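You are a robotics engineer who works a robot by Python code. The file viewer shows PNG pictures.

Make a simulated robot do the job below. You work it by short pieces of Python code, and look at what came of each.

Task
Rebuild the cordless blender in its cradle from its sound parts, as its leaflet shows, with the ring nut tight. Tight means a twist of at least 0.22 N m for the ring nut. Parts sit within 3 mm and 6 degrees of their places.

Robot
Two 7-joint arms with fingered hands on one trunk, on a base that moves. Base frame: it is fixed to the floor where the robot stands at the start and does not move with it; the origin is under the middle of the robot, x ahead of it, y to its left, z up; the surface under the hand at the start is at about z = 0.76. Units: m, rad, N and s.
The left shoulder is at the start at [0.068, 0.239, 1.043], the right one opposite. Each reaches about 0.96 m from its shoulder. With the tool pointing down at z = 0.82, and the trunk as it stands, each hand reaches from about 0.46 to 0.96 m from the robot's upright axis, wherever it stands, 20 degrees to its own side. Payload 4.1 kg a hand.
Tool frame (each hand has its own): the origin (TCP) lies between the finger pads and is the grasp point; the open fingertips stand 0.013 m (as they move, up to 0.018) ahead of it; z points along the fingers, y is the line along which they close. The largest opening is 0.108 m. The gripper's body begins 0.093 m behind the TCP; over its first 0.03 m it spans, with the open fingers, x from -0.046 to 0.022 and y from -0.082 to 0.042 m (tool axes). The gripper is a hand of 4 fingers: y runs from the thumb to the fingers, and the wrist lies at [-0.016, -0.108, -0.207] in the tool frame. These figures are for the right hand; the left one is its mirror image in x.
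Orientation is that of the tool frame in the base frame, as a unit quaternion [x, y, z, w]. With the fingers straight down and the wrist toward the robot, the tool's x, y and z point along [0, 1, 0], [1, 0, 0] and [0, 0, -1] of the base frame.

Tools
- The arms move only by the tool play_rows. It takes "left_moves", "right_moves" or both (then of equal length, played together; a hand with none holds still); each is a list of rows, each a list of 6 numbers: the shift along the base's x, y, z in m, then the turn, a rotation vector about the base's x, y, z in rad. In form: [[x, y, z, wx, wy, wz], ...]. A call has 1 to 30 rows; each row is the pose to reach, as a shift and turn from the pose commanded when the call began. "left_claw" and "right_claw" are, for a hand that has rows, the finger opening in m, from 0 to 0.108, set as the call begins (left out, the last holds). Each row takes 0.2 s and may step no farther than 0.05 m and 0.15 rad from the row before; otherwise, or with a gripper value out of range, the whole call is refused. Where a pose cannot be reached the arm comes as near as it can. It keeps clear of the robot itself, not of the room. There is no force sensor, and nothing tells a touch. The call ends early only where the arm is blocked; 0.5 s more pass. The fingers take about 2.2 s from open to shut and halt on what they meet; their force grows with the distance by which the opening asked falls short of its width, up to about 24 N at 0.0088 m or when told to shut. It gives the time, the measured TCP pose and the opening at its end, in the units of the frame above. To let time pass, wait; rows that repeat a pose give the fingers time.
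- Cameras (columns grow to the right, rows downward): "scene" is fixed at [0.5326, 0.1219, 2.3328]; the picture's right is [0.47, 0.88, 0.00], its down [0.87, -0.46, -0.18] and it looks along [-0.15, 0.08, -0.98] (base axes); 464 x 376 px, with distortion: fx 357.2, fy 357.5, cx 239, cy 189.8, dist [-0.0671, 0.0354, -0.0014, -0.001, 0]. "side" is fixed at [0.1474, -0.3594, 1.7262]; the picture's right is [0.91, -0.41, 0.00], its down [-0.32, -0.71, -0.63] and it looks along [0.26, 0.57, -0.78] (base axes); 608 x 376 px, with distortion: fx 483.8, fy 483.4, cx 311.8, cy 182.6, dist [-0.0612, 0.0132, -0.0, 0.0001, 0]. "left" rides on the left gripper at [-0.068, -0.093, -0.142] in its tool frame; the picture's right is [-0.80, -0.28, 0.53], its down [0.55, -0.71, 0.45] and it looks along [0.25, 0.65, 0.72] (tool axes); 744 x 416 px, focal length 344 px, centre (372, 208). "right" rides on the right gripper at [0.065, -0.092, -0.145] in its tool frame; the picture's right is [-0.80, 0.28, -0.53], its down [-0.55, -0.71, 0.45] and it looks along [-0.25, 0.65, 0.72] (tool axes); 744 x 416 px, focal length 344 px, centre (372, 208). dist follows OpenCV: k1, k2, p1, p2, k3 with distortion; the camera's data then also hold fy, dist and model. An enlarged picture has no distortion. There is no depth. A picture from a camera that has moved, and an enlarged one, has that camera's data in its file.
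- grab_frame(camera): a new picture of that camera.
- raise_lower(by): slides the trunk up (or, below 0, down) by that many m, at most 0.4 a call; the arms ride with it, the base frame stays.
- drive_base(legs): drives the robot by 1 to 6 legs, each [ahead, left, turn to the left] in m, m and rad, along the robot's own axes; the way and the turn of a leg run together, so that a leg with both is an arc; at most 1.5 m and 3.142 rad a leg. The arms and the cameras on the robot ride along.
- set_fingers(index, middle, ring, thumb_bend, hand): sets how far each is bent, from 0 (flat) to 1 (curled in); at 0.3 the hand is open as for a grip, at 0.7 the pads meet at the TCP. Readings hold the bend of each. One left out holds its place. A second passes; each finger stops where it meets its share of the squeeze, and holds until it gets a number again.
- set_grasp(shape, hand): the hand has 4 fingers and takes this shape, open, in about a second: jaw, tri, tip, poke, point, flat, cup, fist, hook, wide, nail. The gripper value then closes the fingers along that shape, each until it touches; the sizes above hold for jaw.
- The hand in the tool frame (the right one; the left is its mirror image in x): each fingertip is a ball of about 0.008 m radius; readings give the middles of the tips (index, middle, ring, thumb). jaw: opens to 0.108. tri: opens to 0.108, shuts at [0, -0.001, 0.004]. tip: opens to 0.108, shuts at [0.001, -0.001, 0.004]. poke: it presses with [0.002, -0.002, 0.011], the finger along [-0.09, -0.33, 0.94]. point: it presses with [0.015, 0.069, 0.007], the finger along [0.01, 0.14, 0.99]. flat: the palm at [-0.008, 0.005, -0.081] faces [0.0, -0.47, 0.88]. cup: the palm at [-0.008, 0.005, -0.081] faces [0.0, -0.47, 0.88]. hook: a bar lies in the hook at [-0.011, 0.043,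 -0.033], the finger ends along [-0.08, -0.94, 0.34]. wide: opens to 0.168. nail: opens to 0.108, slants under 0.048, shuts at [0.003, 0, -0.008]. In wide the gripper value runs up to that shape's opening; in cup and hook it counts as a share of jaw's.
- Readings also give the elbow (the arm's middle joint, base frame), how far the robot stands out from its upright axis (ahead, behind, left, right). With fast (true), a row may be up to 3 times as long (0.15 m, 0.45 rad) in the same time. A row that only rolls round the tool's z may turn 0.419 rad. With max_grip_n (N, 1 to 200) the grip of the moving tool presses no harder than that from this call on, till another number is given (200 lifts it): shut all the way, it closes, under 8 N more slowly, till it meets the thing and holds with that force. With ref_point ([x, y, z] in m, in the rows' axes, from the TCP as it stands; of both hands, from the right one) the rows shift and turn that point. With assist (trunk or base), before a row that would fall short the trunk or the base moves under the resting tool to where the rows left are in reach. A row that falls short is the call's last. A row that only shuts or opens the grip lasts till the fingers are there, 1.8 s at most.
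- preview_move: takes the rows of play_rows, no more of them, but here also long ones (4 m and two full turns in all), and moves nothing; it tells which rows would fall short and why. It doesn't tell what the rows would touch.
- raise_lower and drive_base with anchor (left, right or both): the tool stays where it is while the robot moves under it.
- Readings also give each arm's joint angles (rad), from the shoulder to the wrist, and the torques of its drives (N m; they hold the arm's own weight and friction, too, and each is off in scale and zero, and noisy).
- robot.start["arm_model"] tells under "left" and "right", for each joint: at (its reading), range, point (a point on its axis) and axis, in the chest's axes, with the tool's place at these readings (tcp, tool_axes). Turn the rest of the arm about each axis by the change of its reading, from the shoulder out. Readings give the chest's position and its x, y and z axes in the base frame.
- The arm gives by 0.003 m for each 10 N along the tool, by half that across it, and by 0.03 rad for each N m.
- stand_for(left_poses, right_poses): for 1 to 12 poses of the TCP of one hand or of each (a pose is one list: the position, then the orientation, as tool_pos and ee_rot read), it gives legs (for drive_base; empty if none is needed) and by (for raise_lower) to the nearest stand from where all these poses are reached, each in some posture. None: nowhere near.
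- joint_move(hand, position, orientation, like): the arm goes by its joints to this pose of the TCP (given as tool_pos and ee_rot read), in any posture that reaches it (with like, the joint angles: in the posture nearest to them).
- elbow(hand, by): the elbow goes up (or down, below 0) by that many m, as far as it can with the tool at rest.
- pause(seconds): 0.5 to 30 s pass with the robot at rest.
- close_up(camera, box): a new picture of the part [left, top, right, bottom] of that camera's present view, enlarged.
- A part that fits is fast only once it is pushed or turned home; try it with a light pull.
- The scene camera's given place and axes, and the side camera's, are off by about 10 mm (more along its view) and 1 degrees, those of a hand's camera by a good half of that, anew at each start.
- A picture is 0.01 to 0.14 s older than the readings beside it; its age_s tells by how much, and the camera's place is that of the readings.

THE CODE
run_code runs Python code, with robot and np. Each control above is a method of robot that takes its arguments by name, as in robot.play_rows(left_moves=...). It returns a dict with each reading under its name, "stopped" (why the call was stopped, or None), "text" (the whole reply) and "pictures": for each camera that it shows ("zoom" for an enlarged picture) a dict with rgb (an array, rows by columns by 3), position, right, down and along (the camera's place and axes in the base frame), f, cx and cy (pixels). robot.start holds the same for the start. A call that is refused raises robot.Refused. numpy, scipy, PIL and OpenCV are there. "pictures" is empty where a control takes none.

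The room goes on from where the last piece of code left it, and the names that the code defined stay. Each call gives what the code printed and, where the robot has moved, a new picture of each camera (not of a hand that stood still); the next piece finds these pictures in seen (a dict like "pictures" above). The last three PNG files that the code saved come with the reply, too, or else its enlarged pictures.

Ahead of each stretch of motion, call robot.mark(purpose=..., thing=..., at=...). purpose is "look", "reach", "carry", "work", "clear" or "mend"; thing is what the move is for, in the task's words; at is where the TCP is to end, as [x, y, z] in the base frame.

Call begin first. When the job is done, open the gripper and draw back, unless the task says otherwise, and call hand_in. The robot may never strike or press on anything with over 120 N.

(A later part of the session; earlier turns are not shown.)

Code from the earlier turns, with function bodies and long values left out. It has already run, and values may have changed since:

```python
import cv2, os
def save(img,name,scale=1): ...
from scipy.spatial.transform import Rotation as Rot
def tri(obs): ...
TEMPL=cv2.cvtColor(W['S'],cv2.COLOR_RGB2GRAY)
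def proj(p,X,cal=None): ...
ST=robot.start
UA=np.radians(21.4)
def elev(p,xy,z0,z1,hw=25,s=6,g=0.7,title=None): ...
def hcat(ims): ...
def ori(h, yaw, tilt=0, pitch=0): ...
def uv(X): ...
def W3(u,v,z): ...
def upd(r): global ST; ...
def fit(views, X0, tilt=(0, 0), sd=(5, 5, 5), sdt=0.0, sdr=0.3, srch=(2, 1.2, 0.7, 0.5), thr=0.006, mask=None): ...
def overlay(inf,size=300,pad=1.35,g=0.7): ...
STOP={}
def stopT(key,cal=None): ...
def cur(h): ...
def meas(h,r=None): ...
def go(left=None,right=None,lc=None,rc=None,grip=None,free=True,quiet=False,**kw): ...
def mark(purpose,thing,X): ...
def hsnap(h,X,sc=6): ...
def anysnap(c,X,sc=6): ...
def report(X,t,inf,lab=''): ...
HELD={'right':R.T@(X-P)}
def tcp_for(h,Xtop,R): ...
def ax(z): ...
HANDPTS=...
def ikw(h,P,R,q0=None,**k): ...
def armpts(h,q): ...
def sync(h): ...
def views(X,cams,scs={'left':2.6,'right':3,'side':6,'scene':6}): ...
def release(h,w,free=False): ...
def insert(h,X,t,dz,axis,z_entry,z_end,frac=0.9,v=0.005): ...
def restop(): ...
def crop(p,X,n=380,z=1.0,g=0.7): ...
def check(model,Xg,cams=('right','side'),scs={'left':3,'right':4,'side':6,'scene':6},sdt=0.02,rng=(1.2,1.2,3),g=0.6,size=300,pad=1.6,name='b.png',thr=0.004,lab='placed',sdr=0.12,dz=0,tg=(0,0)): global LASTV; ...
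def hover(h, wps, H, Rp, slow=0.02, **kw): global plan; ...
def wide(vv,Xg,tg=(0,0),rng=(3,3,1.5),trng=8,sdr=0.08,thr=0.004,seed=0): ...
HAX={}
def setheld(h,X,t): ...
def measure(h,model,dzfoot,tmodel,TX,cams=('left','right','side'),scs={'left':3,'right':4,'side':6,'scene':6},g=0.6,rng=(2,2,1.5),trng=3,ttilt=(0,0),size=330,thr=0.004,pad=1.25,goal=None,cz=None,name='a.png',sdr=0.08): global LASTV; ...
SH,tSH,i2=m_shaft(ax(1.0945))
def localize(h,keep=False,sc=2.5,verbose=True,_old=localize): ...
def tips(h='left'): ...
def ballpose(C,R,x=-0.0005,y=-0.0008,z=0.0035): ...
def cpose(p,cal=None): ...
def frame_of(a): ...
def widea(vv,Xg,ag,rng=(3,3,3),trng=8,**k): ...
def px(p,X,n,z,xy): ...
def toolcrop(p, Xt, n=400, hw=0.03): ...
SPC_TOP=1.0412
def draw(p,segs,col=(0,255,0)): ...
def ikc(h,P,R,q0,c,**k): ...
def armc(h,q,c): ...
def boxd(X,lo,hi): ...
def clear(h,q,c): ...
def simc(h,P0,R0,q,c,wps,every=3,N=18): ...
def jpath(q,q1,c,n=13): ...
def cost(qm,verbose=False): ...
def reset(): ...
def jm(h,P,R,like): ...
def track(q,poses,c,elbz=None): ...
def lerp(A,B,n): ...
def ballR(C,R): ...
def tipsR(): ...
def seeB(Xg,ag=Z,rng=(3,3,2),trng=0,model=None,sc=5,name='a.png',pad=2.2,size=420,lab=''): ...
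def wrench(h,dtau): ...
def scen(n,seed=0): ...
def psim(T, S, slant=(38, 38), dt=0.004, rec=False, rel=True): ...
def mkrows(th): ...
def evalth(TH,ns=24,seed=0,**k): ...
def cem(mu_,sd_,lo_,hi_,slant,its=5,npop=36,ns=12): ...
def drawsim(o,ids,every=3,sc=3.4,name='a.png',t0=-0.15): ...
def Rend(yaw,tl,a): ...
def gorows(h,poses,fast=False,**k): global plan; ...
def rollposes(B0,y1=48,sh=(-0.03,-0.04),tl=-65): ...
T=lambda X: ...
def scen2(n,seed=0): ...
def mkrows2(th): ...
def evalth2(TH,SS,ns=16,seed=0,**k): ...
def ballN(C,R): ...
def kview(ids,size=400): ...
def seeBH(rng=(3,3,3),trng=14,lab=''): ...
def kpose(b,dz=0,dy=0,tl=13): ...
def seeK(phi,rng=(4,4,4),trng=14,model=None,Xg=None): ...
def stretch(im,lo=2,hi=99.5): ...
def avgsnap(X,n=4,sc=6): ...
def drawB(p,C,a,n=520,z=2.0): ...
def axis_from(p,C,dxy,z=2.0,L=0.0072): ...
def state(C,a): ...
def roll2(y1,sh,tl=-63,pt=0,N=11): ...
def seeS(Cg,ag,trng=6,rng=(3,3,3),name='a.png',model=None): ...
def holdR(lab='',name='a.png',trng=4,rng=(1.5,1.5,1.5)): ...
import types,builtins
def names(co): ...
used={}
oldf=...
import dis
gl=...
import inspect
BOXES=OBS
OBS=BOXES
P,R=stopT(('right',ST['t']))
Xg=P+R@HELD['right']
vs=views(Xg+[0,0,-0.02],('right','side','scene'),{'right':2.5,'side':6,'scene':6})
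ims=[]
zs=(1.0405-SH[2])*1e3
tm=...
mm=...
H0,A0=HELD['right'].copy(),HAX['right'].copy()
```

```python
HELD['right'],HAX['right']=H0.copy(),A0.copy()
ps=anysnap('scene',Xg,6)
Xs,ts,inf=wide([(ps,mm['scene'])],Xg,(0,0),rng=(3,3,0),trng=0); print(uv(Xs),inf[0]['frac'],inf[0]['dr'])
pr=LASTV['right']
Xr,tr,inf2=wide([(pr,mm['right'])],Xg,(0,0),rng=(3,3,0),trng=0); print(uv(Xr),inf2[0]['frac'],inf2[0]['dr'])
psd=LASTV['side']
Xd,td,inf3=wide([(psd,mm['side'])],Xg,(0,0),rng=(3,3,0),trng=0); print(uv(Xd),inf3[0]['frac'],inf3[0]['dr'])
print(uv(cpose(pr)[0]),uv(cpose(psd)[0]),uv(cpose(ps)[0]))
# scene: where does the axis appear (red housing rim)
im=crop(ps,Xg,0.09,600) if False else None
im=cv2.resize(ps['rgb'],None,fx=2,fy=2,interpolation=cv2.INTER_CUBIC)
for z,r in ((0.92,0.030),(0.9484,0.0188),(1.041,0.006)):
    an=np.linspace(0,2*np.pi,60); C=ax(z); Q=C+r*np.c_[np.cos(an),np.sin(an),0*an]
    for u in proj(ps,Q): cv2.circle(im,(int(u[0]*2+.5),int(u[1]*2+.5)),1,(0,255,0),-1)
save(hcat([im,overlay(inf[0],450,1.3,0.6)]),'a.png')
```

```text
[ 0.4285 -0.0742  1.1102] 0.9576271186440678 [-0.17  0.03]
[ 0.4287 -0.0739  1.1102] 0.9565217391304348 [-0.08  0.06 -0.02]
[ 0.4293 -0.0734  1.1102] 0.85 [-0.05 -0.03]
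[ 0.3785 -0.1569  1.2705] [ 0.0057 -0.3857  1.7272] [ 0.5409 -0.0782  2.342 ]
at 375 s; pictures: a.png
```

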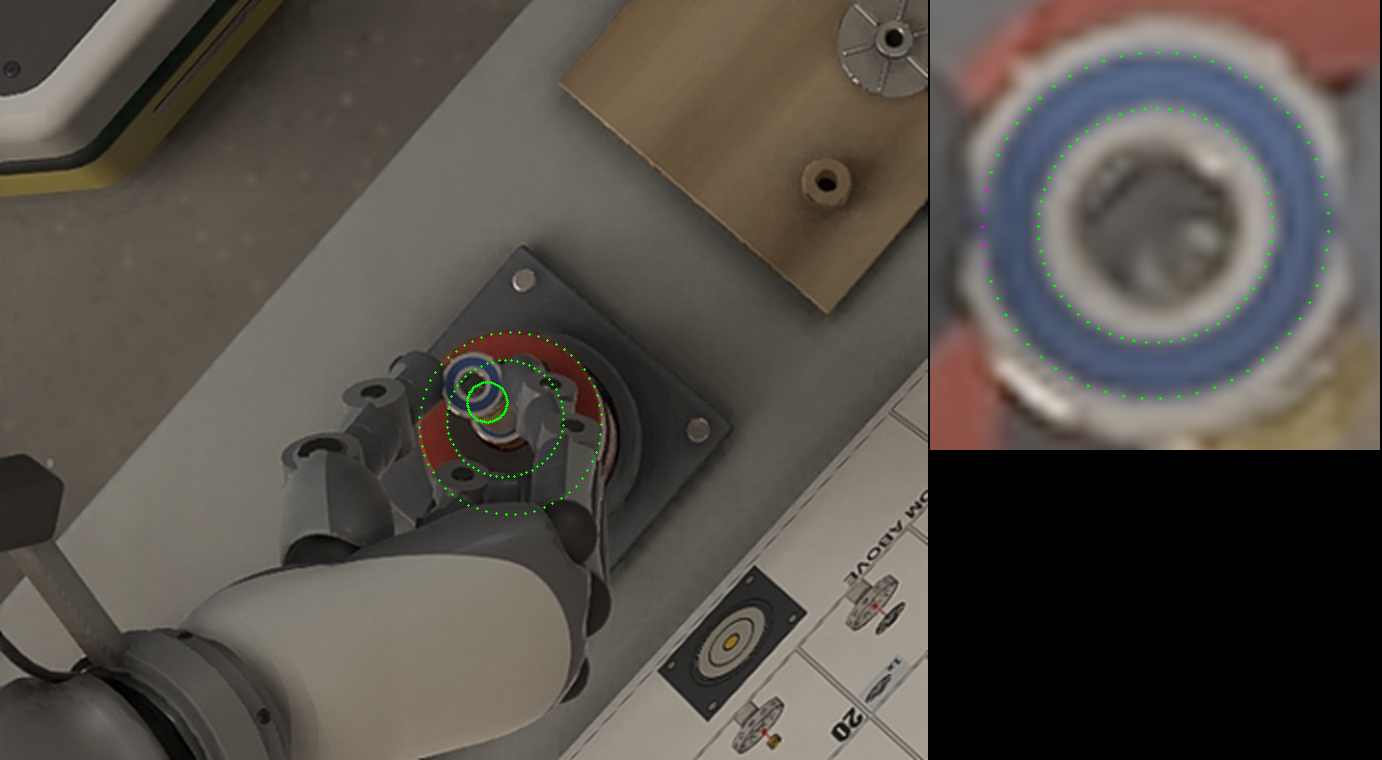

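```python
X=W3(0.4285,-0.0741,1.1105); t=np.array([0.,0.])
P,R=stopT(('right',ST['t'])); a=R@HAX['right']; t=a[:2]/a[2]*0.7; setheld('right',X,t)
mark('carry','second bearing',tcp_for('right',ax(1.049),cur('right')[1]))
insert('right',X,t,-0.008,SH,1.098,1.079,frac=0.9,v=0.005)
localize('right')
C,a,p=holdR(name='a.png')
```

```text
right t 376.0 uvz [ 0.4298 -0.0757  1.0861] meas-cmd [ 0.2 -1.7 -0.3] [4. 3. 0.] w 0.0094 q [ 1.08  1.   -0.6   2.02  1.74 -1.14  0.74] elb [ 0.22 -0.5   1.11]
localize right 102 d uvz mm [ 0.1 -0.4 -0.6] [-1.6  0.5 -0.4] rms 0.23
t 376.0 face [ 0.4295 -0.0761  1.086 ] inl 0.64 in tool [1.89 0.57 0.31]
tilt 0.8 axis [ 0.01 -0.01  1.  ] in tool [ 0.59  0.01 -0.8 ] lowest 1077.9 tips (radial,axial,side) [[-1.5, -4.5, 13.5], [4.1, -3.8, -15.8]]
   image pos mm at 175: [ 1.85 35.99]
at 376 s; pictures: scene, right, side, a.png
```

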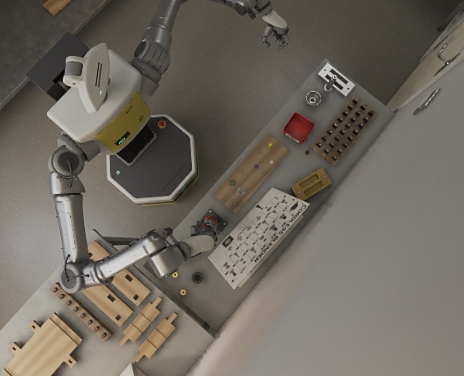

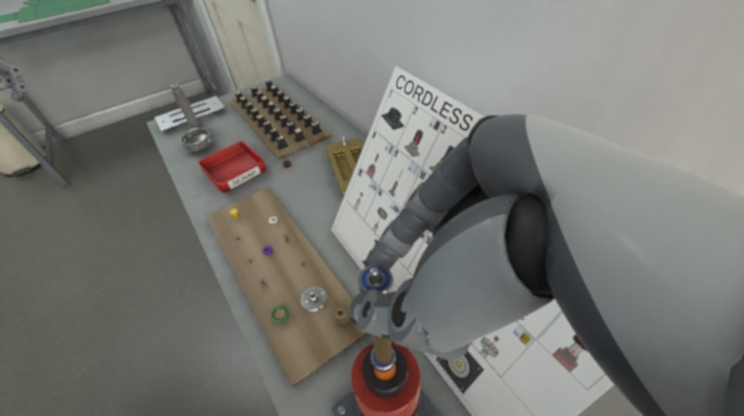

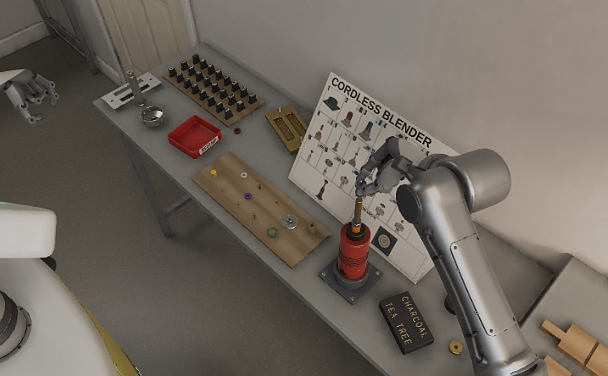

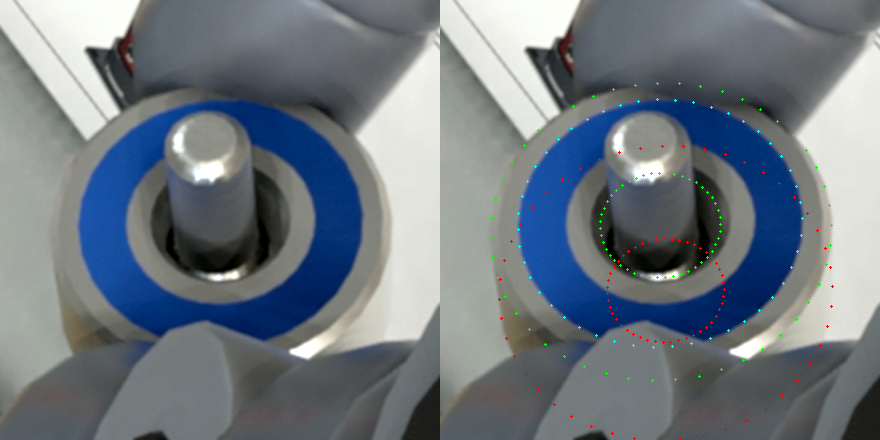

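```python
P,R=cur('right')
go(right=[(P+W3(-0.0003,0.0005,-0.01),R),(P+W3(-0.0004,0.0006,-0.0385),R)],vmax=0.008,v0=0.003,v1=0.002,rnd=0.001,acc=0.003,free=False)
localize('right')
C,a,p=holdR(name='b.png')
vs=views(ax(1.045),('right','side'),{'right':3,'side':6}); save(hcat([vs['right']['rgb'],vs['side']['rgb']]),'a.png')
```

```text
right t 377.7 uvz [ 0.4294 -0.0751  1.0476] meas-cmd [-1.6 -1.9  1.8] [3. 3. 1.] w 0.0093 q [ 1.02  0.99 -0.62  2.04  1.69 -1.1   0.72] elb [ 0.22 -0.5   1.09]
localize right 98 d uvz mm [ 1.3  0.3 -0.7] [-0.9  0.1 -1. ] rms 0.21
t 377.7 face [ 0.4285 -0.0751  1.0498] inl 0.65 in tool [1.96 0.47 0.12]
tilt 0.5 axis [0.01 0.01 1.  ] in tool [ 0.61  0.01 -0.8 ] lowest 1041.7 tips (radial,axial,side) [[-13.7, -4.6, 0.1], [16.1, -4.1, 2.4]]
   image pos mm at 175: [ 1.86 35.99]
at 378 s; pictures: scene, right, side, b.png, a.png
```

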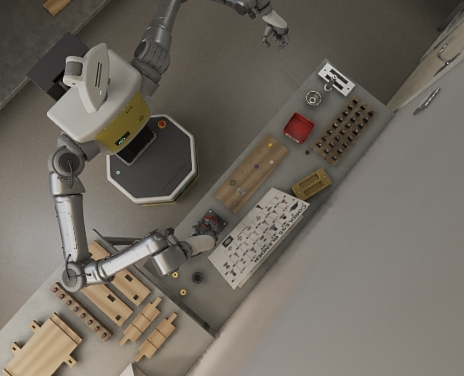

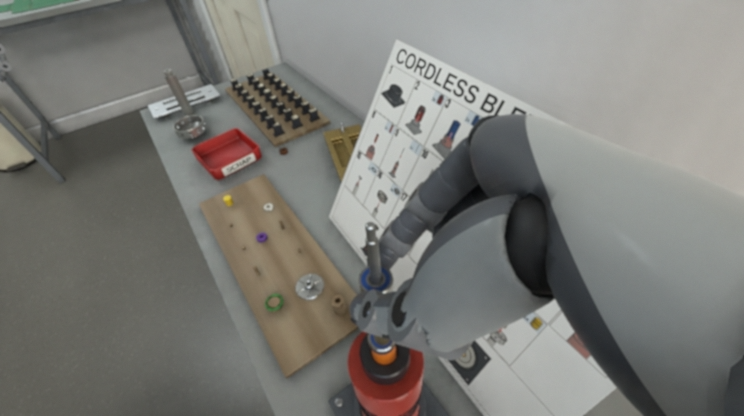

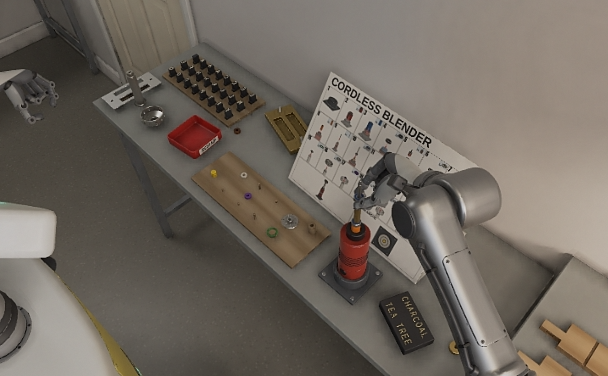

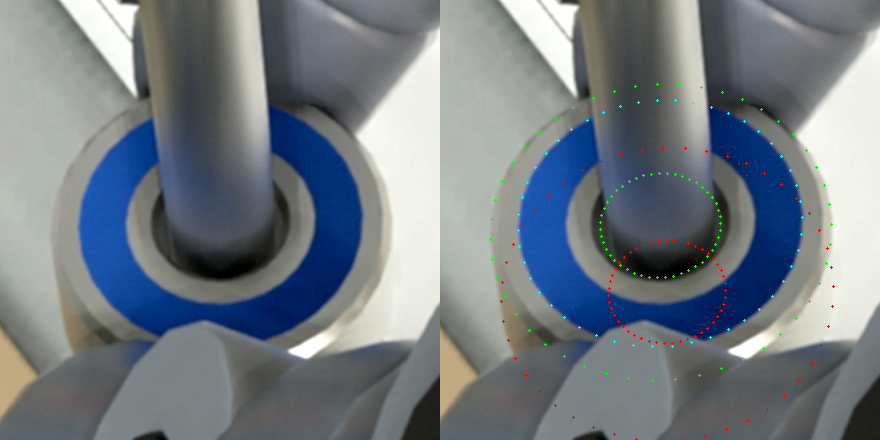

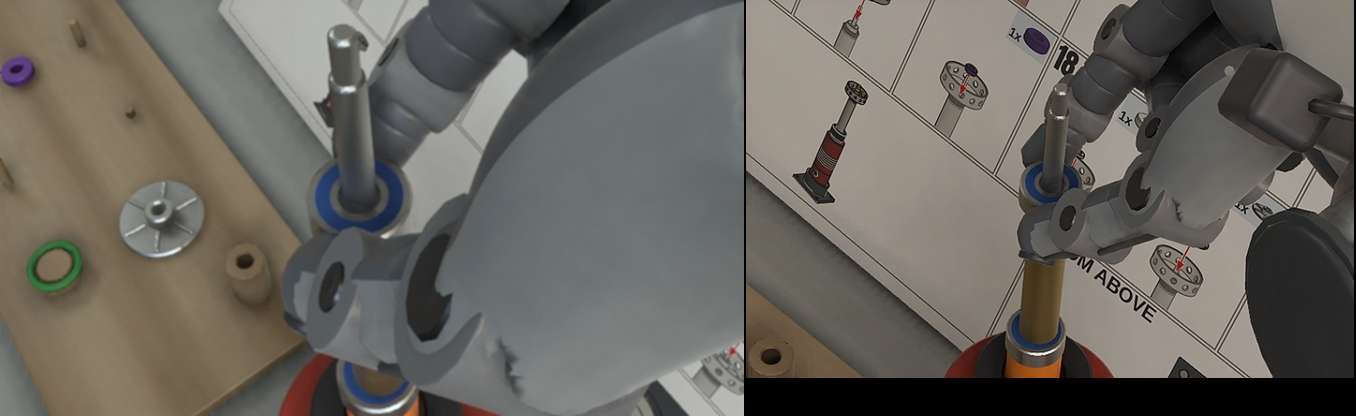

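```python
P,R=cur('right')
go(right=[(P+[0,0,-0.002],R)],vmax=0.004,free=False)
print(ST['right_joint torques'])
mark('clear','second bearing',P+R@np.array([-0.03,0,-0.04]))
release('right',0.034)
vs=views(ax(1.045),('right','side'),{'right':3,'side':6}); save(hcat([vs['right']['rgb'],vs['side']['rgb']]),'a.png')
```

```text
right t 378.3 uvz [ 0.4294 -0.0751  1.0456] meas-cmd [-0.3 -1.1  1.2] [3. 3. 1.] w 0.0094 q [ 1.01  0.99 -0.63  2.04  1.69 -1.1   0.72] elb [ 0.21 -0.5   1.08]
[17.63, 7.77, 9.33, -0.24, -0.39, 0.75, -0.22]
right t 380.0 uvz [ 0.4294 -0.0751  1.0456] meas-cmd [-0.3 -1.1  0.7] [3. 4. 1.] w 0.0331 q [ 1.01  0.99 -0.63  2.04  1.68 -1.1   0.72] elb [ 0.21 -0.5   1.08]
at 380 s; pictures: scene, right, side, a.png
```

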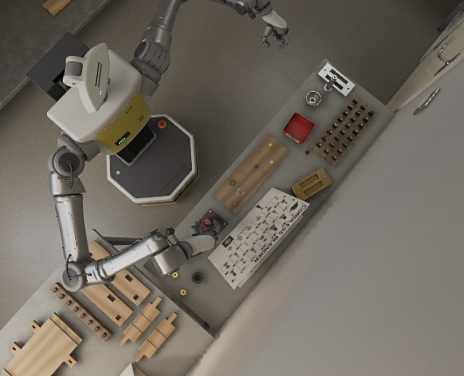

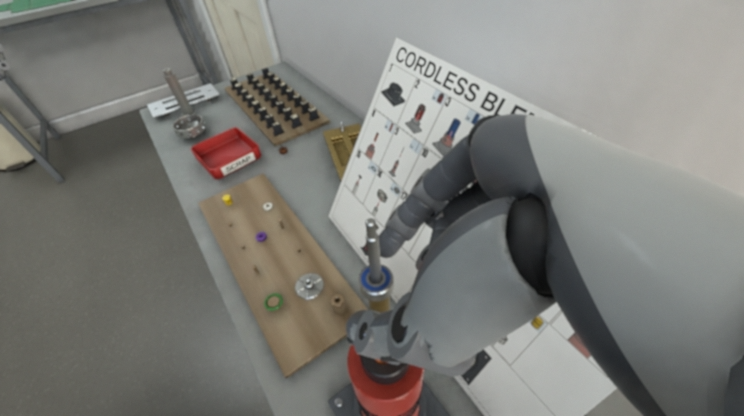

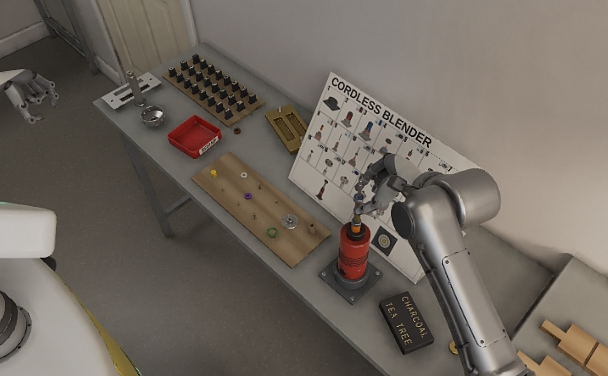

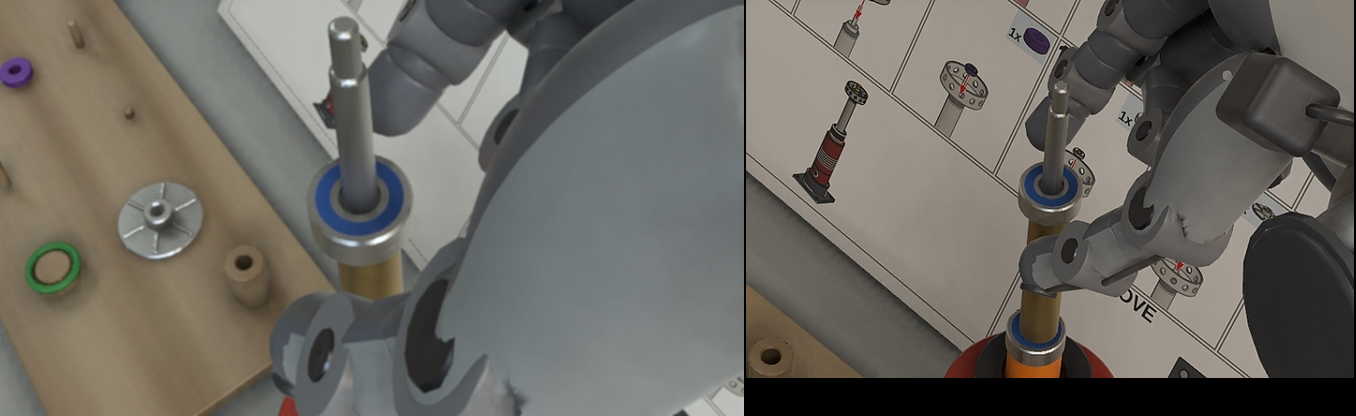

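```python
localize('right')
Xb,tb=check({'right':[('c',0,7.9,(-130,130)),('c',0,5.2,(-130,130)),('c',-7.6,9.4,(-70,70))],'side':[('c',0,7.9,(-130,130)),('c',0,5.2,(-130,130)),('c',-7.6,9.4,(-70,70))],'scene':[('c',0,7.9,'all'),('c',0,5.2,'all')]},ax(1.0485),cams=('right','side','scene'),rng=(1.2,1.2,2),name='b.png')
TG=W3(0.422,0.765,0.82)
vs=views(TG,('left','side','scene'),{'left':3,'side':6,'scene':6}); save(hcat([vs[c]['rgb'] for c in vs]),'a.png')
print(HANDPTS)
```

```text
localize right 93 d uvz mm [ 0.4 -0.1  0.1] [-0.5 -0.6 -0.8] rms 0.21
placed uvz [ 0.4288 -0.0749  1.0486] tilt deg uv [0.07 0.18] [('right', 0.97, [-0.09, 0.03, 0.03]), ('side', 0.98, [-0.06, -0.03, -0.02]), ('scene', 1.0, [-0.22, 0.06])]
[[ 0.012  0.07   0.005]
 [-0.012  0.07   0.005]
 [ 0.    -0.07   0.005]
 [ 0.025  0.06  -0.05 ]
 [-0.04   0.06  -0.05 ]
 [-0.051  0.    -0.09 ]
 [ 0.025 -0.06  -0.06 ]
 [-0.03  -0.07  -0.06 ]
 [ 0.08  -0.092 -0.145]
 [ 0.     0.     0.013]]
at 380 s; pictures: b.png, a.png
```

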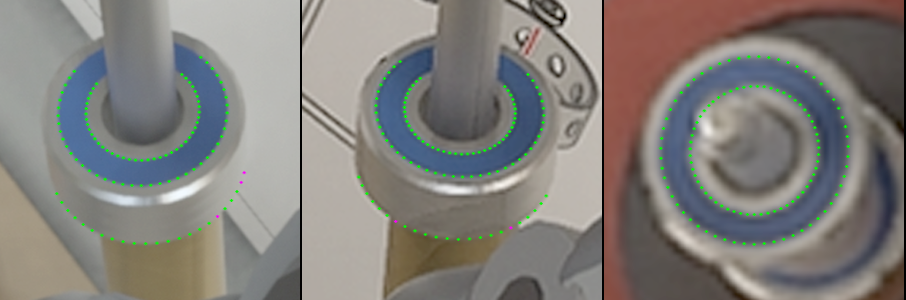

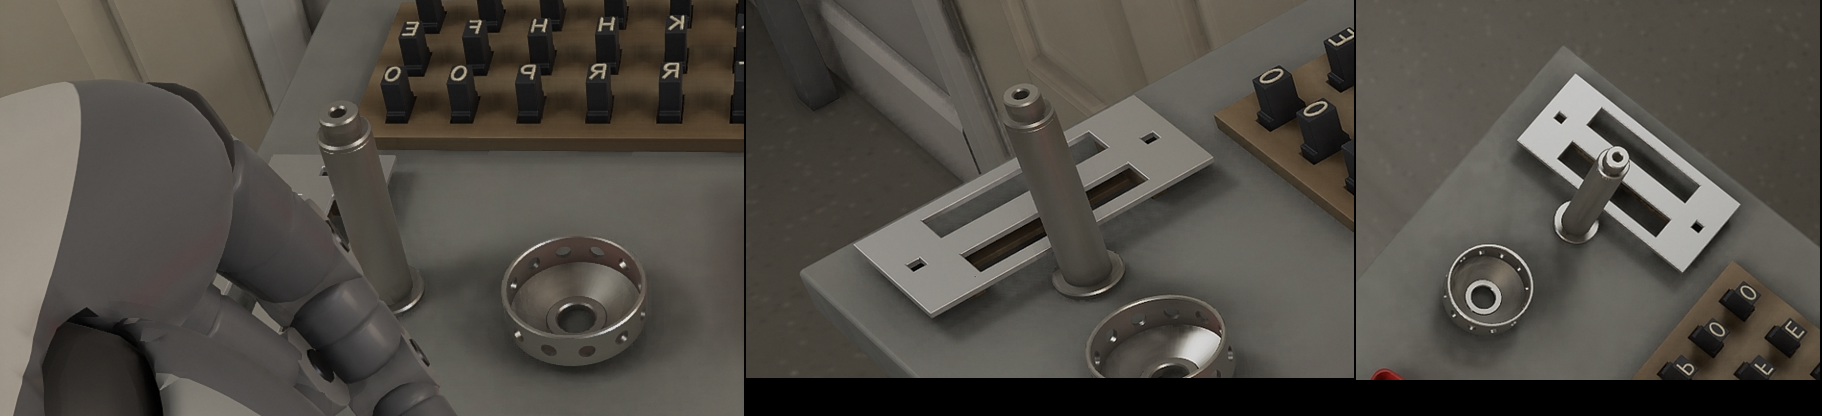

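```python
pl,psd,psc=vs['left'],vs['side'],vs['scene']
Xt=tri([(pl,(338,112)),(psd,(1021-746,95)),(psc,(1618-1356,157))]); print(Xt, uv(Xt[0] if isinstance(Xt,tuple) else Xt))
```

```text
(array([0.1157, 0.8726, 0.875 ]), [0.0010239604366077992, 0.0005227386447807738, 0.0007372066151460762]) [0.4261 0.7702 0.875 ]
at 380 s; pictures: none, as the robot has not moved
```

```python
T0=Xt[0].copy()
plz=hsnap('left',W3(0.426,0.77,0.82),4)
save(hcat([elev(plz,T0,0.745,0.89,hw=28,s=6),elev(psd,T0,0.745,0.89,hw=28,s=6)]),'a.png')
mt={'left':[('c',0,7.7,'all'),('c',0,3.4,'all'),('s',-70,-14,11.7,(1,))],'side':[('c',0,7.7,'all'),('c',0,3.4,'all'),('s',-105,-14,11.7),('c',-113,17.5,(-110,110))],'scene':[('c',0,7.7,'all'),('c',0,3.4,'all'),('c',-113,17.5,(-110,110)),('s',-105,-14,11.7)]}
vv=[(plz,mt['left']),(psd,mt['side']),(psc,mt['scene'])]
X,t,inf=fit(vv,T0,sd=(2,2,2),sdt=0.001,sdr=0.6); report(X,t,inf,'tube')
save(hcat([overlay(i,500,1.2,0.6) for i in inf]),'b.png')
```

```text
tube uvz [0.4257 0.7707 0.8753] tilt deg uv [ 0.05 -0.02] [('left', 0.53, [1.64, -0.22, 1.98]), ('side', 0.91, [1.07, 0.07, 0.76, 0.39]), ('scene', 0.87, [0.65, 0.41, 0.32, 0.78])]
at 380 s; pictures: a.png, b.png
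```

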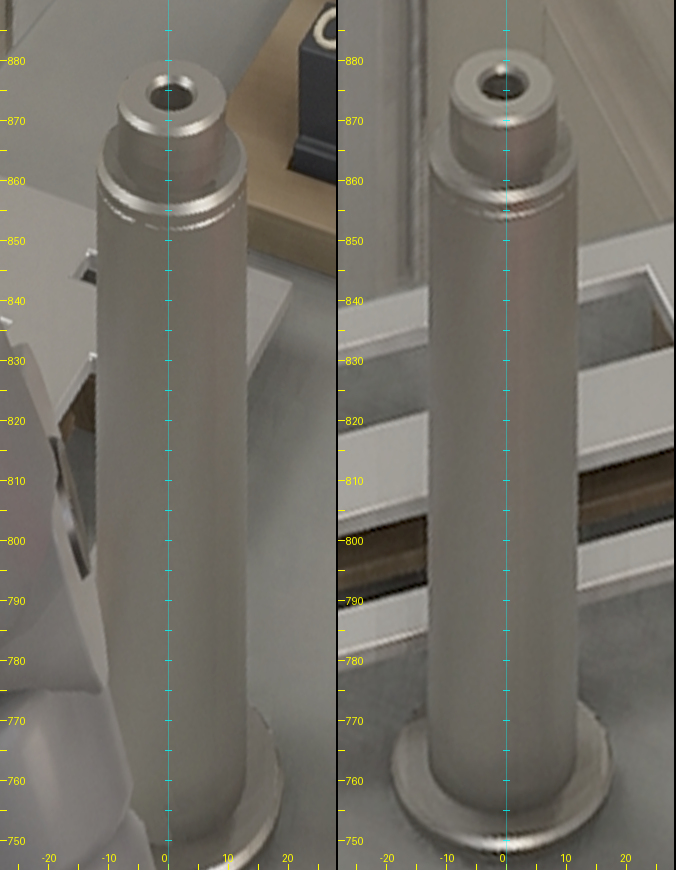

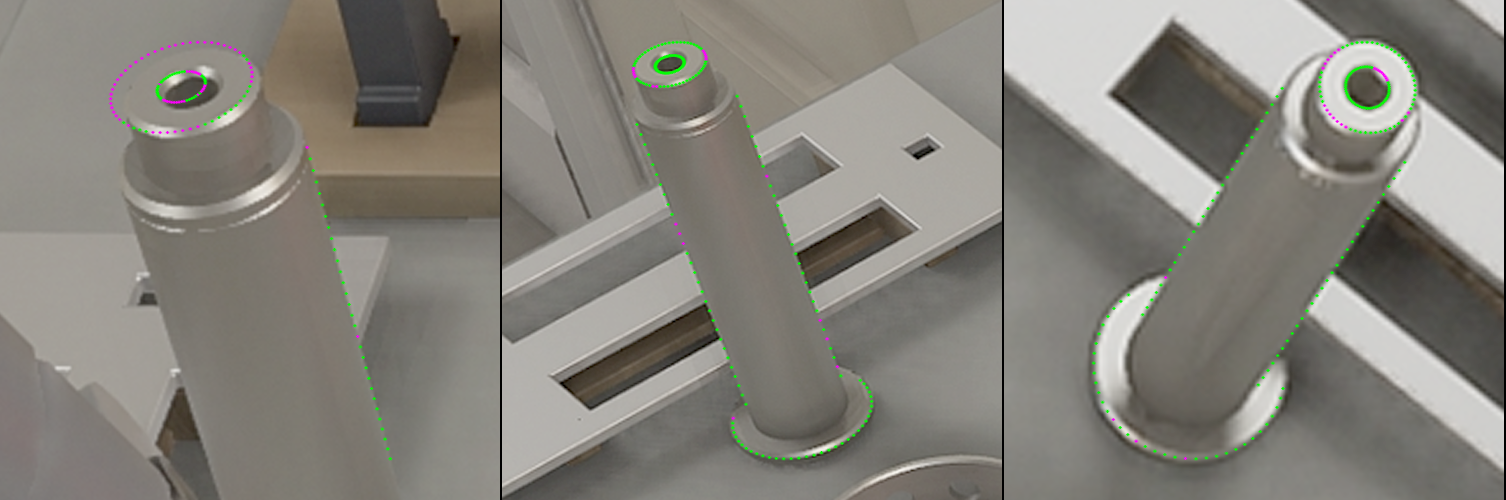

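```python
def ytp(h,R):
    y=R[:,1]; yaw=np.degrees(np.arctan2(y[1],y[0])-UA); pitch=np.degrees(np.arcsin(y[2])); R0=ori(h,yaw,0,pitch); w=Rot.from_matrix(R0.T@R).as_rotvec(); return round(yaw),round(np.degrees(w[1])*(1 if h=='right' else -1)),round(pitch)
last=None
for (h,t),S in sorted(STOP.items(),key=lambda k:k[0][1]):
    if h!='left': continue
    P=uv(S['P'])
    if last is not None and np.linalg.norm(P-last)<0.02: continue
    last=P; print(t,P.round(3),ytp(h,S['R']))
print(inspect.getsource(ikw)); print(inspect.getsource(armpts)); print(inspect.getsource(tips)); print(ST.keys())
```

```text
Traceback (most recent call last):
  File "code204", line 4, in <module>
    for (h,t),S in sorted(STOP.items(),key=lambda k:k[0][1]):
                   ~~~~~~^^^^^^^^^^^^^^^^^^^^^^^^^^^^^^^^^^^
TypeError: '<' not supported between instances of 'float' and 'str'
at 380 s; pictures: none, as the robot has not moved
```

```python
last=None
for (h,t),S in sorted([kv for kv in STOP.items() if not isinstance(kv[0][1],str)],key=lambda k:k[0][1]):
    if h!='left': continue
    P=uv(S['P'])
    if last is not None and np.linalg.norm(P-last)<0.02: continue
    last=P; print(t,P.round(3),ytp(h,S['R']))
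print(ST.keys())
```

```text
9.7 [0.54  0.363 0.93 ] (-25, 0, 0)
26.9 [0.543 0.363 0.839] (-25, 0, 0)
33.5 [ 0.429 -0.075  0.927] (-40, 0, 0)
36.3 [ 0.429 -0.076  0.853] (-40, 0, 0)
42.2 [0.383 0.315 0.824] (-25, 0, 0)
43.3 [0.382 0.317 0.782] (-25, 0, 0)
49.1 [ 0.427 -0.077  0.881] (-40, 0, 0)
55.7 [0.545 0.297 0.862] (-18, 0, 0)
57.0 [0.544 0.296 0.803] (-18, 0, 0)
64.1 [ 0.426 -0.078  0.919] (-40, 0, 0)
69.4 [ 0.426 -0.076  0.984] (-40, 0, 1)
80.9 [0.433 0.208 0.823] (-12, -4, 0)
82.0 [0.43  0.206 0.779] (-12, -4, 0)
86.6 [ 0.422 -0.078  0.969] (-40, -4, 0)
90.0 [0.431 0.21  0.901] (-12, 0, 0)
92.6 [0.43  0.208 0.815] (-12, 0, 0)
93.9 [0.427 0.207 0.768] (-12, 0, 0)
96.4 [0.428 0.206 0.797] (-12, 0, 0)
100.6 [ 0.428 -0.075  0.954] (-40, 0, 0)
103.4 [ 0.428 -0.074  0.914] (-40, 0, -1)
108.2 [0.37  0.17  0.921] (-30, 35, 0)
134.2 [0.38  0.19  0.839] (-25, 0, 0)
135.6 [0.38  0.19  0.809] (-25, 0, 0)
142.0 [ 0.431 -0.078  0.996] (-40, -1, -4)
145.0 [ 0.427 -0.078  0.965] (-40, 1, 1)
150.1 [0.45  0.067 0.985] (-35, 0, 0)
152.7 [0.448 0.066 0.935] (-35, 0, 0)
154.4 [0.45  0.065 0.897] (-35, 0, 0)
160.3 [ 0.431 -0.077  1.11 ] (-40, 0, 0)
163.4 [ 0.429 -0.075  1.075] (-40, 0, 3)
168.9 [0.385 0.075 0.931] (-30, 6, 0)
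172.3 [0.386 0.071 0.8  ] (-30, 6, 0)
173.8 [0.386 0.067 0.768] (-30, 6, 0)
176.6 [0.387 0.067 0.795] (-30, 6, 0)
181.2 [ 0.426 -0.075  1.103] (-40, 7, 3)
187.6 [0.444 0.369 0.797] (-40, 0, 0)
189.3 [0.444 0.368 0.767] (-40, 0, 0)
199.6 [0.473 0.403 0.767] (-40, 0, 0)
201.2 [0.432 0.356 0.816] (-45, 22, 0)
207.8 [0.469 0.393 0.781] (-45, 22, 0)
222.6 [ 0.431 -0.073  1.109] (-35, 22, 2)
224.7 [ 0.43  -0.074  1.079] (-35, 22, 0)
227.4 [ 0.43  -0.074  0.974] (-35, 22, 0)
234.0 [0.45  0.25  0.856] (-30, 15, 0)
235.2 [0.452 0.253 0.826] (-30, 18, 0)
240.3 [0.45  0.252 0.86 ] (-35, 0, 0)
242.7 [0.449 0.254 0.827] (-35, 0, 0)
246.9 [0.448 0.253 0.857] (-35, 0, 0)
250.8 [0.474 0.238 0.794] (10, 0, 0)
252.1 [0.474 0.237 0.767] (10, 0, 0)
260.0 [0.431 0.139 0.899] (-20, 80, 0)
264.4 [ 0.429 -0.079  1.138] (-25, 89, -2)
266.5 [ 0.426 -0.081  1.106] (-25, 91, -4)
269.4 [ 0.428 -0.08   1.009] (-25, 91, -3)
273.5 [0.398 0.029 1.021] (-25, 91, -3)
287.1 [0.16  0.641 0.978] (28, 25, 0)
295.1 [0.16  0.641 0.429] (28, 25, 0)
366.9 [0.159 0.64  0.978] (28, 25, 0)
dict_keys(['stopped', 'text', 't', 'left_tool_pos', 'left_ee_rot', 'left_width', 'left_shape', 'left_bend', 'left_fingertips', 'left_joint angles', 'left_joint torques', 'left_elbow', 'right_tool_pos', 'right_ee_rot', 'right_width', 'right_shape', 'right_bend', 'right_fingertips', 'right_joint angles', 'right_joint torques', 'right_elbow', "right joints allow a turn about the tool's z of", 'trunk travel left (down, up)', 'robot x, y, heading', 'stands out', 'chest position', 'chest axes', 'pictures'])
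at 380 s; pictures: none, as the robot has not moved
```

```python
def camproj(h,P,R,Xs):
    s=1 if h=='right' else -1
    o=P+R@np.array([0.065*s,-0.092,-0.145]); al=R@np.array([-0.25*s,0.65,0.72]); rt=R@np.array([-0.80,0.28*s,-0.53*s]); dn=R@np.array([-0.55*s,-0.71,0.45])
    d=np.atleast_2d(Xs)-o; return np.c_[372+344*(d@rt)/(d@al),208+344*(d@dn)/(d@al)].round(0).tolist(),uv(o).round(3)
pts=np.array([ax(1.11),ax(1.048),ax(0.95),W3(0.529,-0.284,0.78),W3(0.6,0.1,0.9)])
for Pq,yw,tl in [((0.392,-0.228,0.972),-12,65),((0.42,-0.24,1.03),-20,50),((0.42,-0.22,1.02),0,60),((0.42,-0.22,1.0),10,60),((0.43,-0.22,1.02),15,55),((0.44,-0.22,1.02),25,50)]:
    Rq=ori('right',yw,tl); q,e,m,_=ikw('right',W3(*Pq),Rq); print(Pq,yw,tl,camproj('right',W3(*Pq),Rq,pts),'e %.3f m %.2f'%(e,m),q.round(1))
TUB=W3(0.426,0.7703,0.8753)
for yw in (15,25,35,45):
    Rq=ori('left',yw,10); q,e,m,_=ikw('left',TUB+[0,0,-0.03],Rq); q2,e2,m2,_=ikw('left',TUB+[0,0,0.05],Rq); print('pick',yw,'e %.3f m %.2f'%(e,m),q.round(1),'e %.3f m %.2f'%(e2,m2))
for yw in (-25,-35,-45):
  for tl in (10,20,30):
    Rq=ori('left',yw,tl); q,e,m,_=ikw('left',ax(1.2),Rq); q2,e2,m2,_=ikw('left',ax(1.03),Rq,q); print('place',yw,tl,'e %.3f m %.2f'%(e,m),q.round(1),'e %.3f m %.2f'%(e2,m2),q2.round(1))
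print(ST['chest position'],ST['trunk travel left (down, up)'])
```

```text
Traceback (most recent call last):
  File "code206", line 7, in <module>
    Rq=ori('right',yw,tl); q,e,m,_=ikw('right',W3(*Pq),Rq); print(Pq,yw,tl,camproj('right',W3(*Pq),Rq,pts),'e %.3f m %.2f'%(e,m),q.round(1))
                                                                                                           ~~~~~~~~~~~~~~~^~~~~~
TypeError: only length-1 arrays can be converted to Python scalars
at 380 s; pictures: none, as the robot has not moved
```

```python
f3=lambda e,m:'e %.3f m %.2f'%(np.linalg.norm(e),np.min(m))
for Pq,yw,tl in [((0.392,-0.228,0.972),-12,65),((0.42,-0.24,1.03),-20,50),((0.42,-0.22,1.02),0,60),((0.42,-0.22,1.0),10,60),((0.43,-0.22,1.02),15,55),((0.44,-0.22,1.02),25,50)]:
    Rq=ori('right',yw,tl); q,e,m,_=ikw('right',W3(*Pq),Rq); print(Pq,yw,tl,camproj('right',W3(*Pq),Rq,pts),f3(e,m),q.round(1))
TUB=W3(0.426,0.7703,0.8753)
for yw in (15,25,35,45):
    Rq=ori('left',yw,10); q,e,m,_=ikw('left',TUB+[0,0,-0.03],Rq); q2,e2,m2,_=ikw('left',TUB+[0,0,0.05],Rq); print('pick',yw,f3(e,m),q.round(1),f3(e2,m2))
for yw in (-25,-35,-45):
  for tl in (10,20,30):
    Rq=ori('left',yw,tl); q,e,m,_=ikw('left',ax(1.2),Rq); q2,e2,m2,_=ikw('left',ax(1.03),Rq,q); print('place',yw,tl,f3(e,m),q.round(1),f3(e2,m2),q2.round(1))
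print(ST['chest position'],ST['trunk travel left (down, up)'])
```

```text
(0.392, -0.228, 0.972) -12 65 ([[29.0, 146.0], [125.0, 219.0], [231.0, 300.0], [523.0, 265.0], [220.0, 244.0]], array([ 0.28 , -0.311,  1.092])) e 0.000 m 0.17 [ 0.1  1.3 -0.5  2.3  0.4 -0.3  2.1]
(0.42, -0.24, 1.03) -20 50 ([[-17.0, 232.0], [91.0, 303.0], [194.0, 371.0], [459.0, 315.0], [142.0, 275.0]], array([ 0.31 , -0.274,  1.173])) e 0.000 m 0.07 [ 0.4  1.3 -0.4  2.4  0.8 -0.9  1.9]
(0.42, -0.22, 1.02) 0 60 ([[107.0, 179.0], [184.0, 245.0], [267.0, 317.0], [554.0, 323.0], [259.0, 227.0]], array([ 0.328, -0.313,  1.149])) e 0.000 m 0.24 [ 0.3  1.1 -0.2  2.3  1.3 -0.8  1.2]
(0.42, -0.22, 1.0) 10 60 ([[113.0, 126.0], [188.0, 199.0], [270.0, 279.0], [573.0, 325.0], [285.0, 191.0]], array([ 0.346, -0.328,  1.129])) e 0.000 m 0.36 [ 0.3  1.1 -0.1  2.1  1.6 -0.9  0.9]
(0.43, -0.22, 1.02) 15 55 ([[135.0, 132.0], [202.0, 204.0], [273.0, 282.0], [559.0, 354.0], [292.0, 182.0]], array([ 0.362, -0.323,  1.156])) e 0.000 m 0.43 [ 0.5  1.1 -0.2  2.1  1.7 -1.   0.8]
(0.44, -0.22, 1.02) 25 50 ([[150.0, 99.0], [210.0, 177.0], [272.0, 260.0], [546.0, 382.0], [312.0, 156.0]], array([ 0.386, -0.322,  1.163])) e 0.000 m 0.57 [ 0.6  1.1 -0.3  1.9  1.8 -1.1  0.6]
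pick 15 e 0.000 m 0.99 [ 0.3  1.3 -0.1  1.1  1.4 -1.  -0.1] e 0.000 m 0.93
pick 25 e 0.000 m 1.11 [ 0.3  1.3 -0.2  1.2  1.3 -0.9  0.2] e 0.000 m 1.03
pick 35 e 0.000 m 1.16 [ 0.3  1.4 -0.4  1.3  1.3 -0.8  0.6] e 0.000 m 1.04
pick 45 e 0.000 m 1.10 [ 0.3  1.5 -0.5  1.4  1.1 -0.8  1. ] e 0.000 m 0.97
place -25 10 e 0.123 m 0.00 [-1.   2.6  1.6  2.2  1.5 -0.7  1.3] e 0.142 m 0.00 [-1.2  2.6  1.3  2.3  1.  -0.6  1.6]
place -25 20 e 0.108 m 0.00 [-1.1  2.6  1.6  2.1  1.6 -0.7  1.3] e 0.130 m 0.00 [-1.2  2.6  1.2  2.3  1.  -0.4  1.6]
place -25 30 e 0.094 m 0.00 [-1.1  2.6  1.6  2.1  1.7 -0.6  1.3] e 0.121 m 0.00 [-1.2  2.6  1.2  2.2  1.  -0.3  1.7]
place -35 10 e 0.122 m 0.00 [-1.   2.6  1.6  2.1  1.6 -0.7  1. ] e 0.140 m 0.00 [-1.2  2.6  1.3  2.3  1.1 -0.5  1.3]
place -35 20 e 0.111 m 0.00 [-1.1  2.6  1.6  2.1  1.8 -0.6  1. ] e 0.132 m 0.00 [-1.2  2.6  1.3  2.3  1.2 -0.4  1.4]
place -35 30 e 0.000 m 0.64 [ 1.6  0.8 -1.   1.9  1.7 -1.1  1. ] e 0.000 m 0.50 [ 1.3  0.8 -1.1  2.   1.3 -0.9  1.1]
place -45 10 e 0.123 m 0.00 [-1.1  2.6  1.6  2.1  1.8 -0.7  0.8] e 0.141 m 0.00 [-1.2  2.6  1.3  2.3  1.3 -0.4  1.1]
place -45 20 e 0.000 m 0.72 [ 1.7  0.8 -1.   1.8  1.8 -1.1  0.8] e 0.000 m 0.54 [ 1.4  0.8 -1.1  2.   1.4 -1.   0.9]
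place -45 30 e 0.000 m 0.75 [ 1.6  0.8 -0.9  1.8  1.8 -1.2  0.8] e 0.000 m 0.59 [ 1.3  0.8 -1.   1.9  1.5 -1.   0.8]
[-0.1367, -0.0565, 1.1416] [-0.65, 0.29]
at 380 s; pictures: none, as the robot has not moved
```

```python
P,R=cur('right'); PW=W3(0.43,-0.22,1.02); RW=ori('right',15,55)
mark('clear','second bearing',PW)
go(right=[(P+W3(0.022,-0.028,0.004),R),(PW,RW)],rc=0.05,grip=200,vmax=0.035,v0=0.008,rnd=0.015)
RT=ori('left',28,10); GT=TUB+[0,0,-0.028]; PG=ballpose(GT,RT,x=0.0005,y=0.0003,z=0.004)
mark('reach','steel tube',PG)
upd(robot.set_grasp(shape='tri',hand='left')); restop()
H=PG+[0,0,0.055]
hover('left',[(W3(0.36,0.745,0.975),RT)],H,RT,slow=0.012,lc=0.06)
tips()
vs=views(TUB+[0,0,-0.02],('left','side','scene'),{'left':2.5,'side':6,'scene':6}); save(hcat([vs[c]['rgb'] for c in vs]),'a.png')
```

```text
right t 382.2 uvz [ 0.4295 -0.2215  1.0207] meas-cmd [-0.5 -1.7  0.8] [ 5. -4.  4.] w 0.0457 q [ 0.54  1.27 -0.34  2.08  1.85 -0.8   0.75] elb [ 0.07 -0.59  1.07]
left t 386.8 uvz [0.4279 0.7676 0.9064] meas-cmd [ 2.5 -2.9  0.1] [-3. -1.  6.] w 0.0602 q [ 0.27  1.44 -0.23  1.29  1.38 -0.91  0.41] elb [-0.    0.61  1.11]
   tips [-0.0079, 0.0377, 0.0041] [0.0039, -0.0374, 0.0032] dist 0.0751 bend [0.47, 0.48, 0.95, 0.48] tq [11.72 28.06  9.02  0.32 -1.09  0.72  0.01]
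at 387 s; pictures: scene, right, left, side, a.png
```

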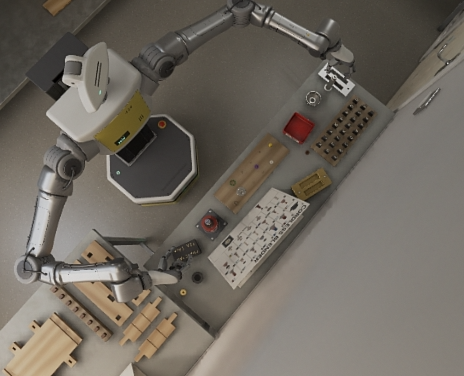

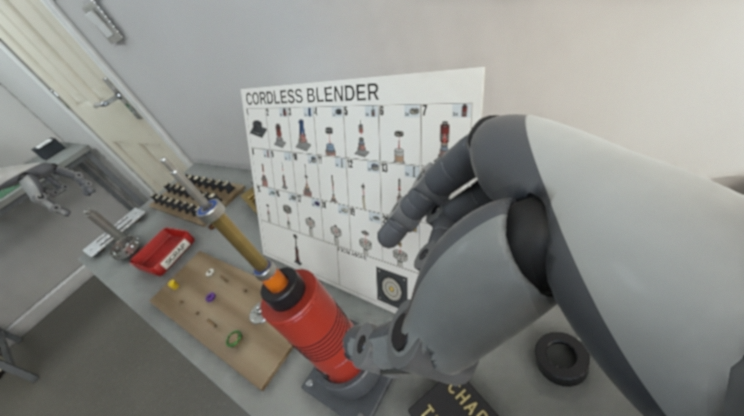

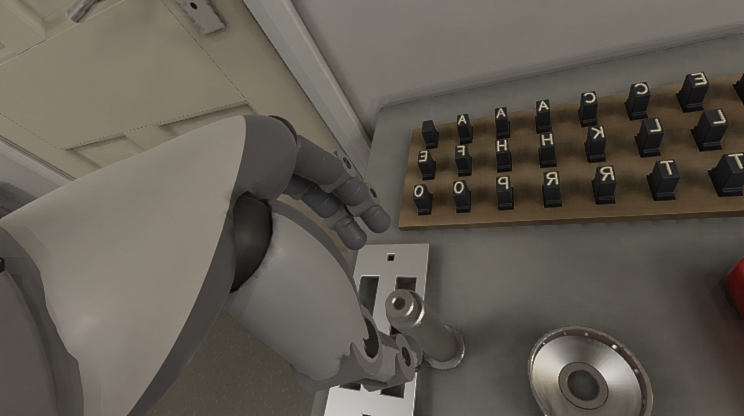

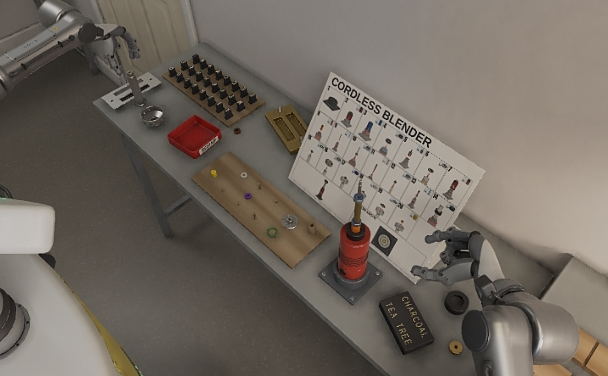

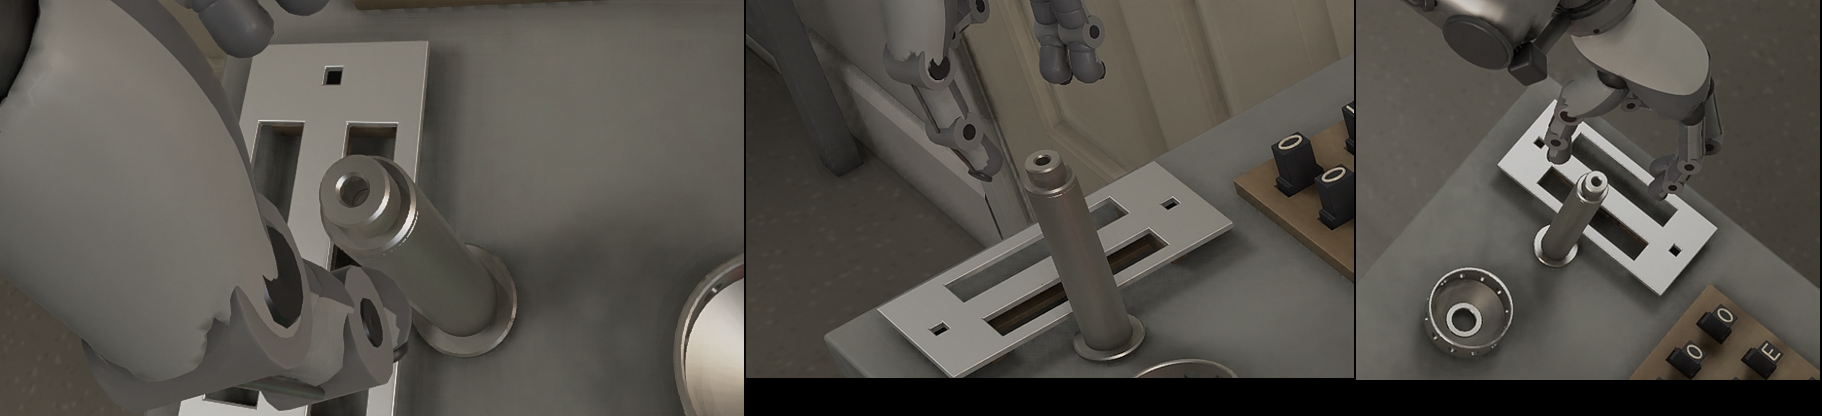

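```python
mtubL=[('c',0,8.1,'all'),('c',0,4.2,'all'),('c',-10,11.6,(-110,110)),('s',-100,-16,12.5),('c',-113.5,18.2,(-130,130))]
plz=hsnap('left',TUB+[0,0,-0.04],3.5)
X,t,inf=wide([(plz,mtubL)],TUB,(0,0),rng=(4,4,1.5),trng=0,sdr=0.3); report(X,t,inf,'tube own')
psc=vs['scene']; psd=vs['side']
X2,t2,inf2=wide([(plz,mtubL),(psd,[('c',0,8.7,'all'),('c',0,3.4,'all'),('s',-105,-14,12.4),('c',-113,18,(-110,110))])],TUB,(0,0),rng=(4,4,1.5),trng=0,sdr=0.3); report(X2,t2,inf2,'tube own+side')
save(hcat([overlay(i,500,1.2,0.6) for i in inf+inf2]),'a.png')
P,R=stopT(('left',ST['t'])); print(uv(P),uv(cur('left')[0]),uv(meas('left')[0]),ST['left_fingertips'])
```

```text
tube own uvz [0.4246 0.7691 0.8762] tilt deg uv [-0.  0.] [('left', 0.78, [0.1, 0.16, -0.11, 0.05, 0.25])]
tube own+side uvz [0.4246 0.769  0.8764] tilt deg uv [ 0. -0.] [('left', 0.78, [0.12, 0.15, -0.11, 0.03, 0.24]), ('side', 0.72, [0.14, -0.12, -0.16, -0.13])]
[0.4279 0.7676 0.9064] [0.4279 0.7676 0.9064] [0.4281 0.7674 0.9064] [[-0.0079, 0.0377, 0.0041], [0.0096, 0.0371, 0.0039], [0.0279, -0.0065, -0.0598], [0.0039, -0.0374, 0.0032]]
at 387 s; pictures: a.png
```

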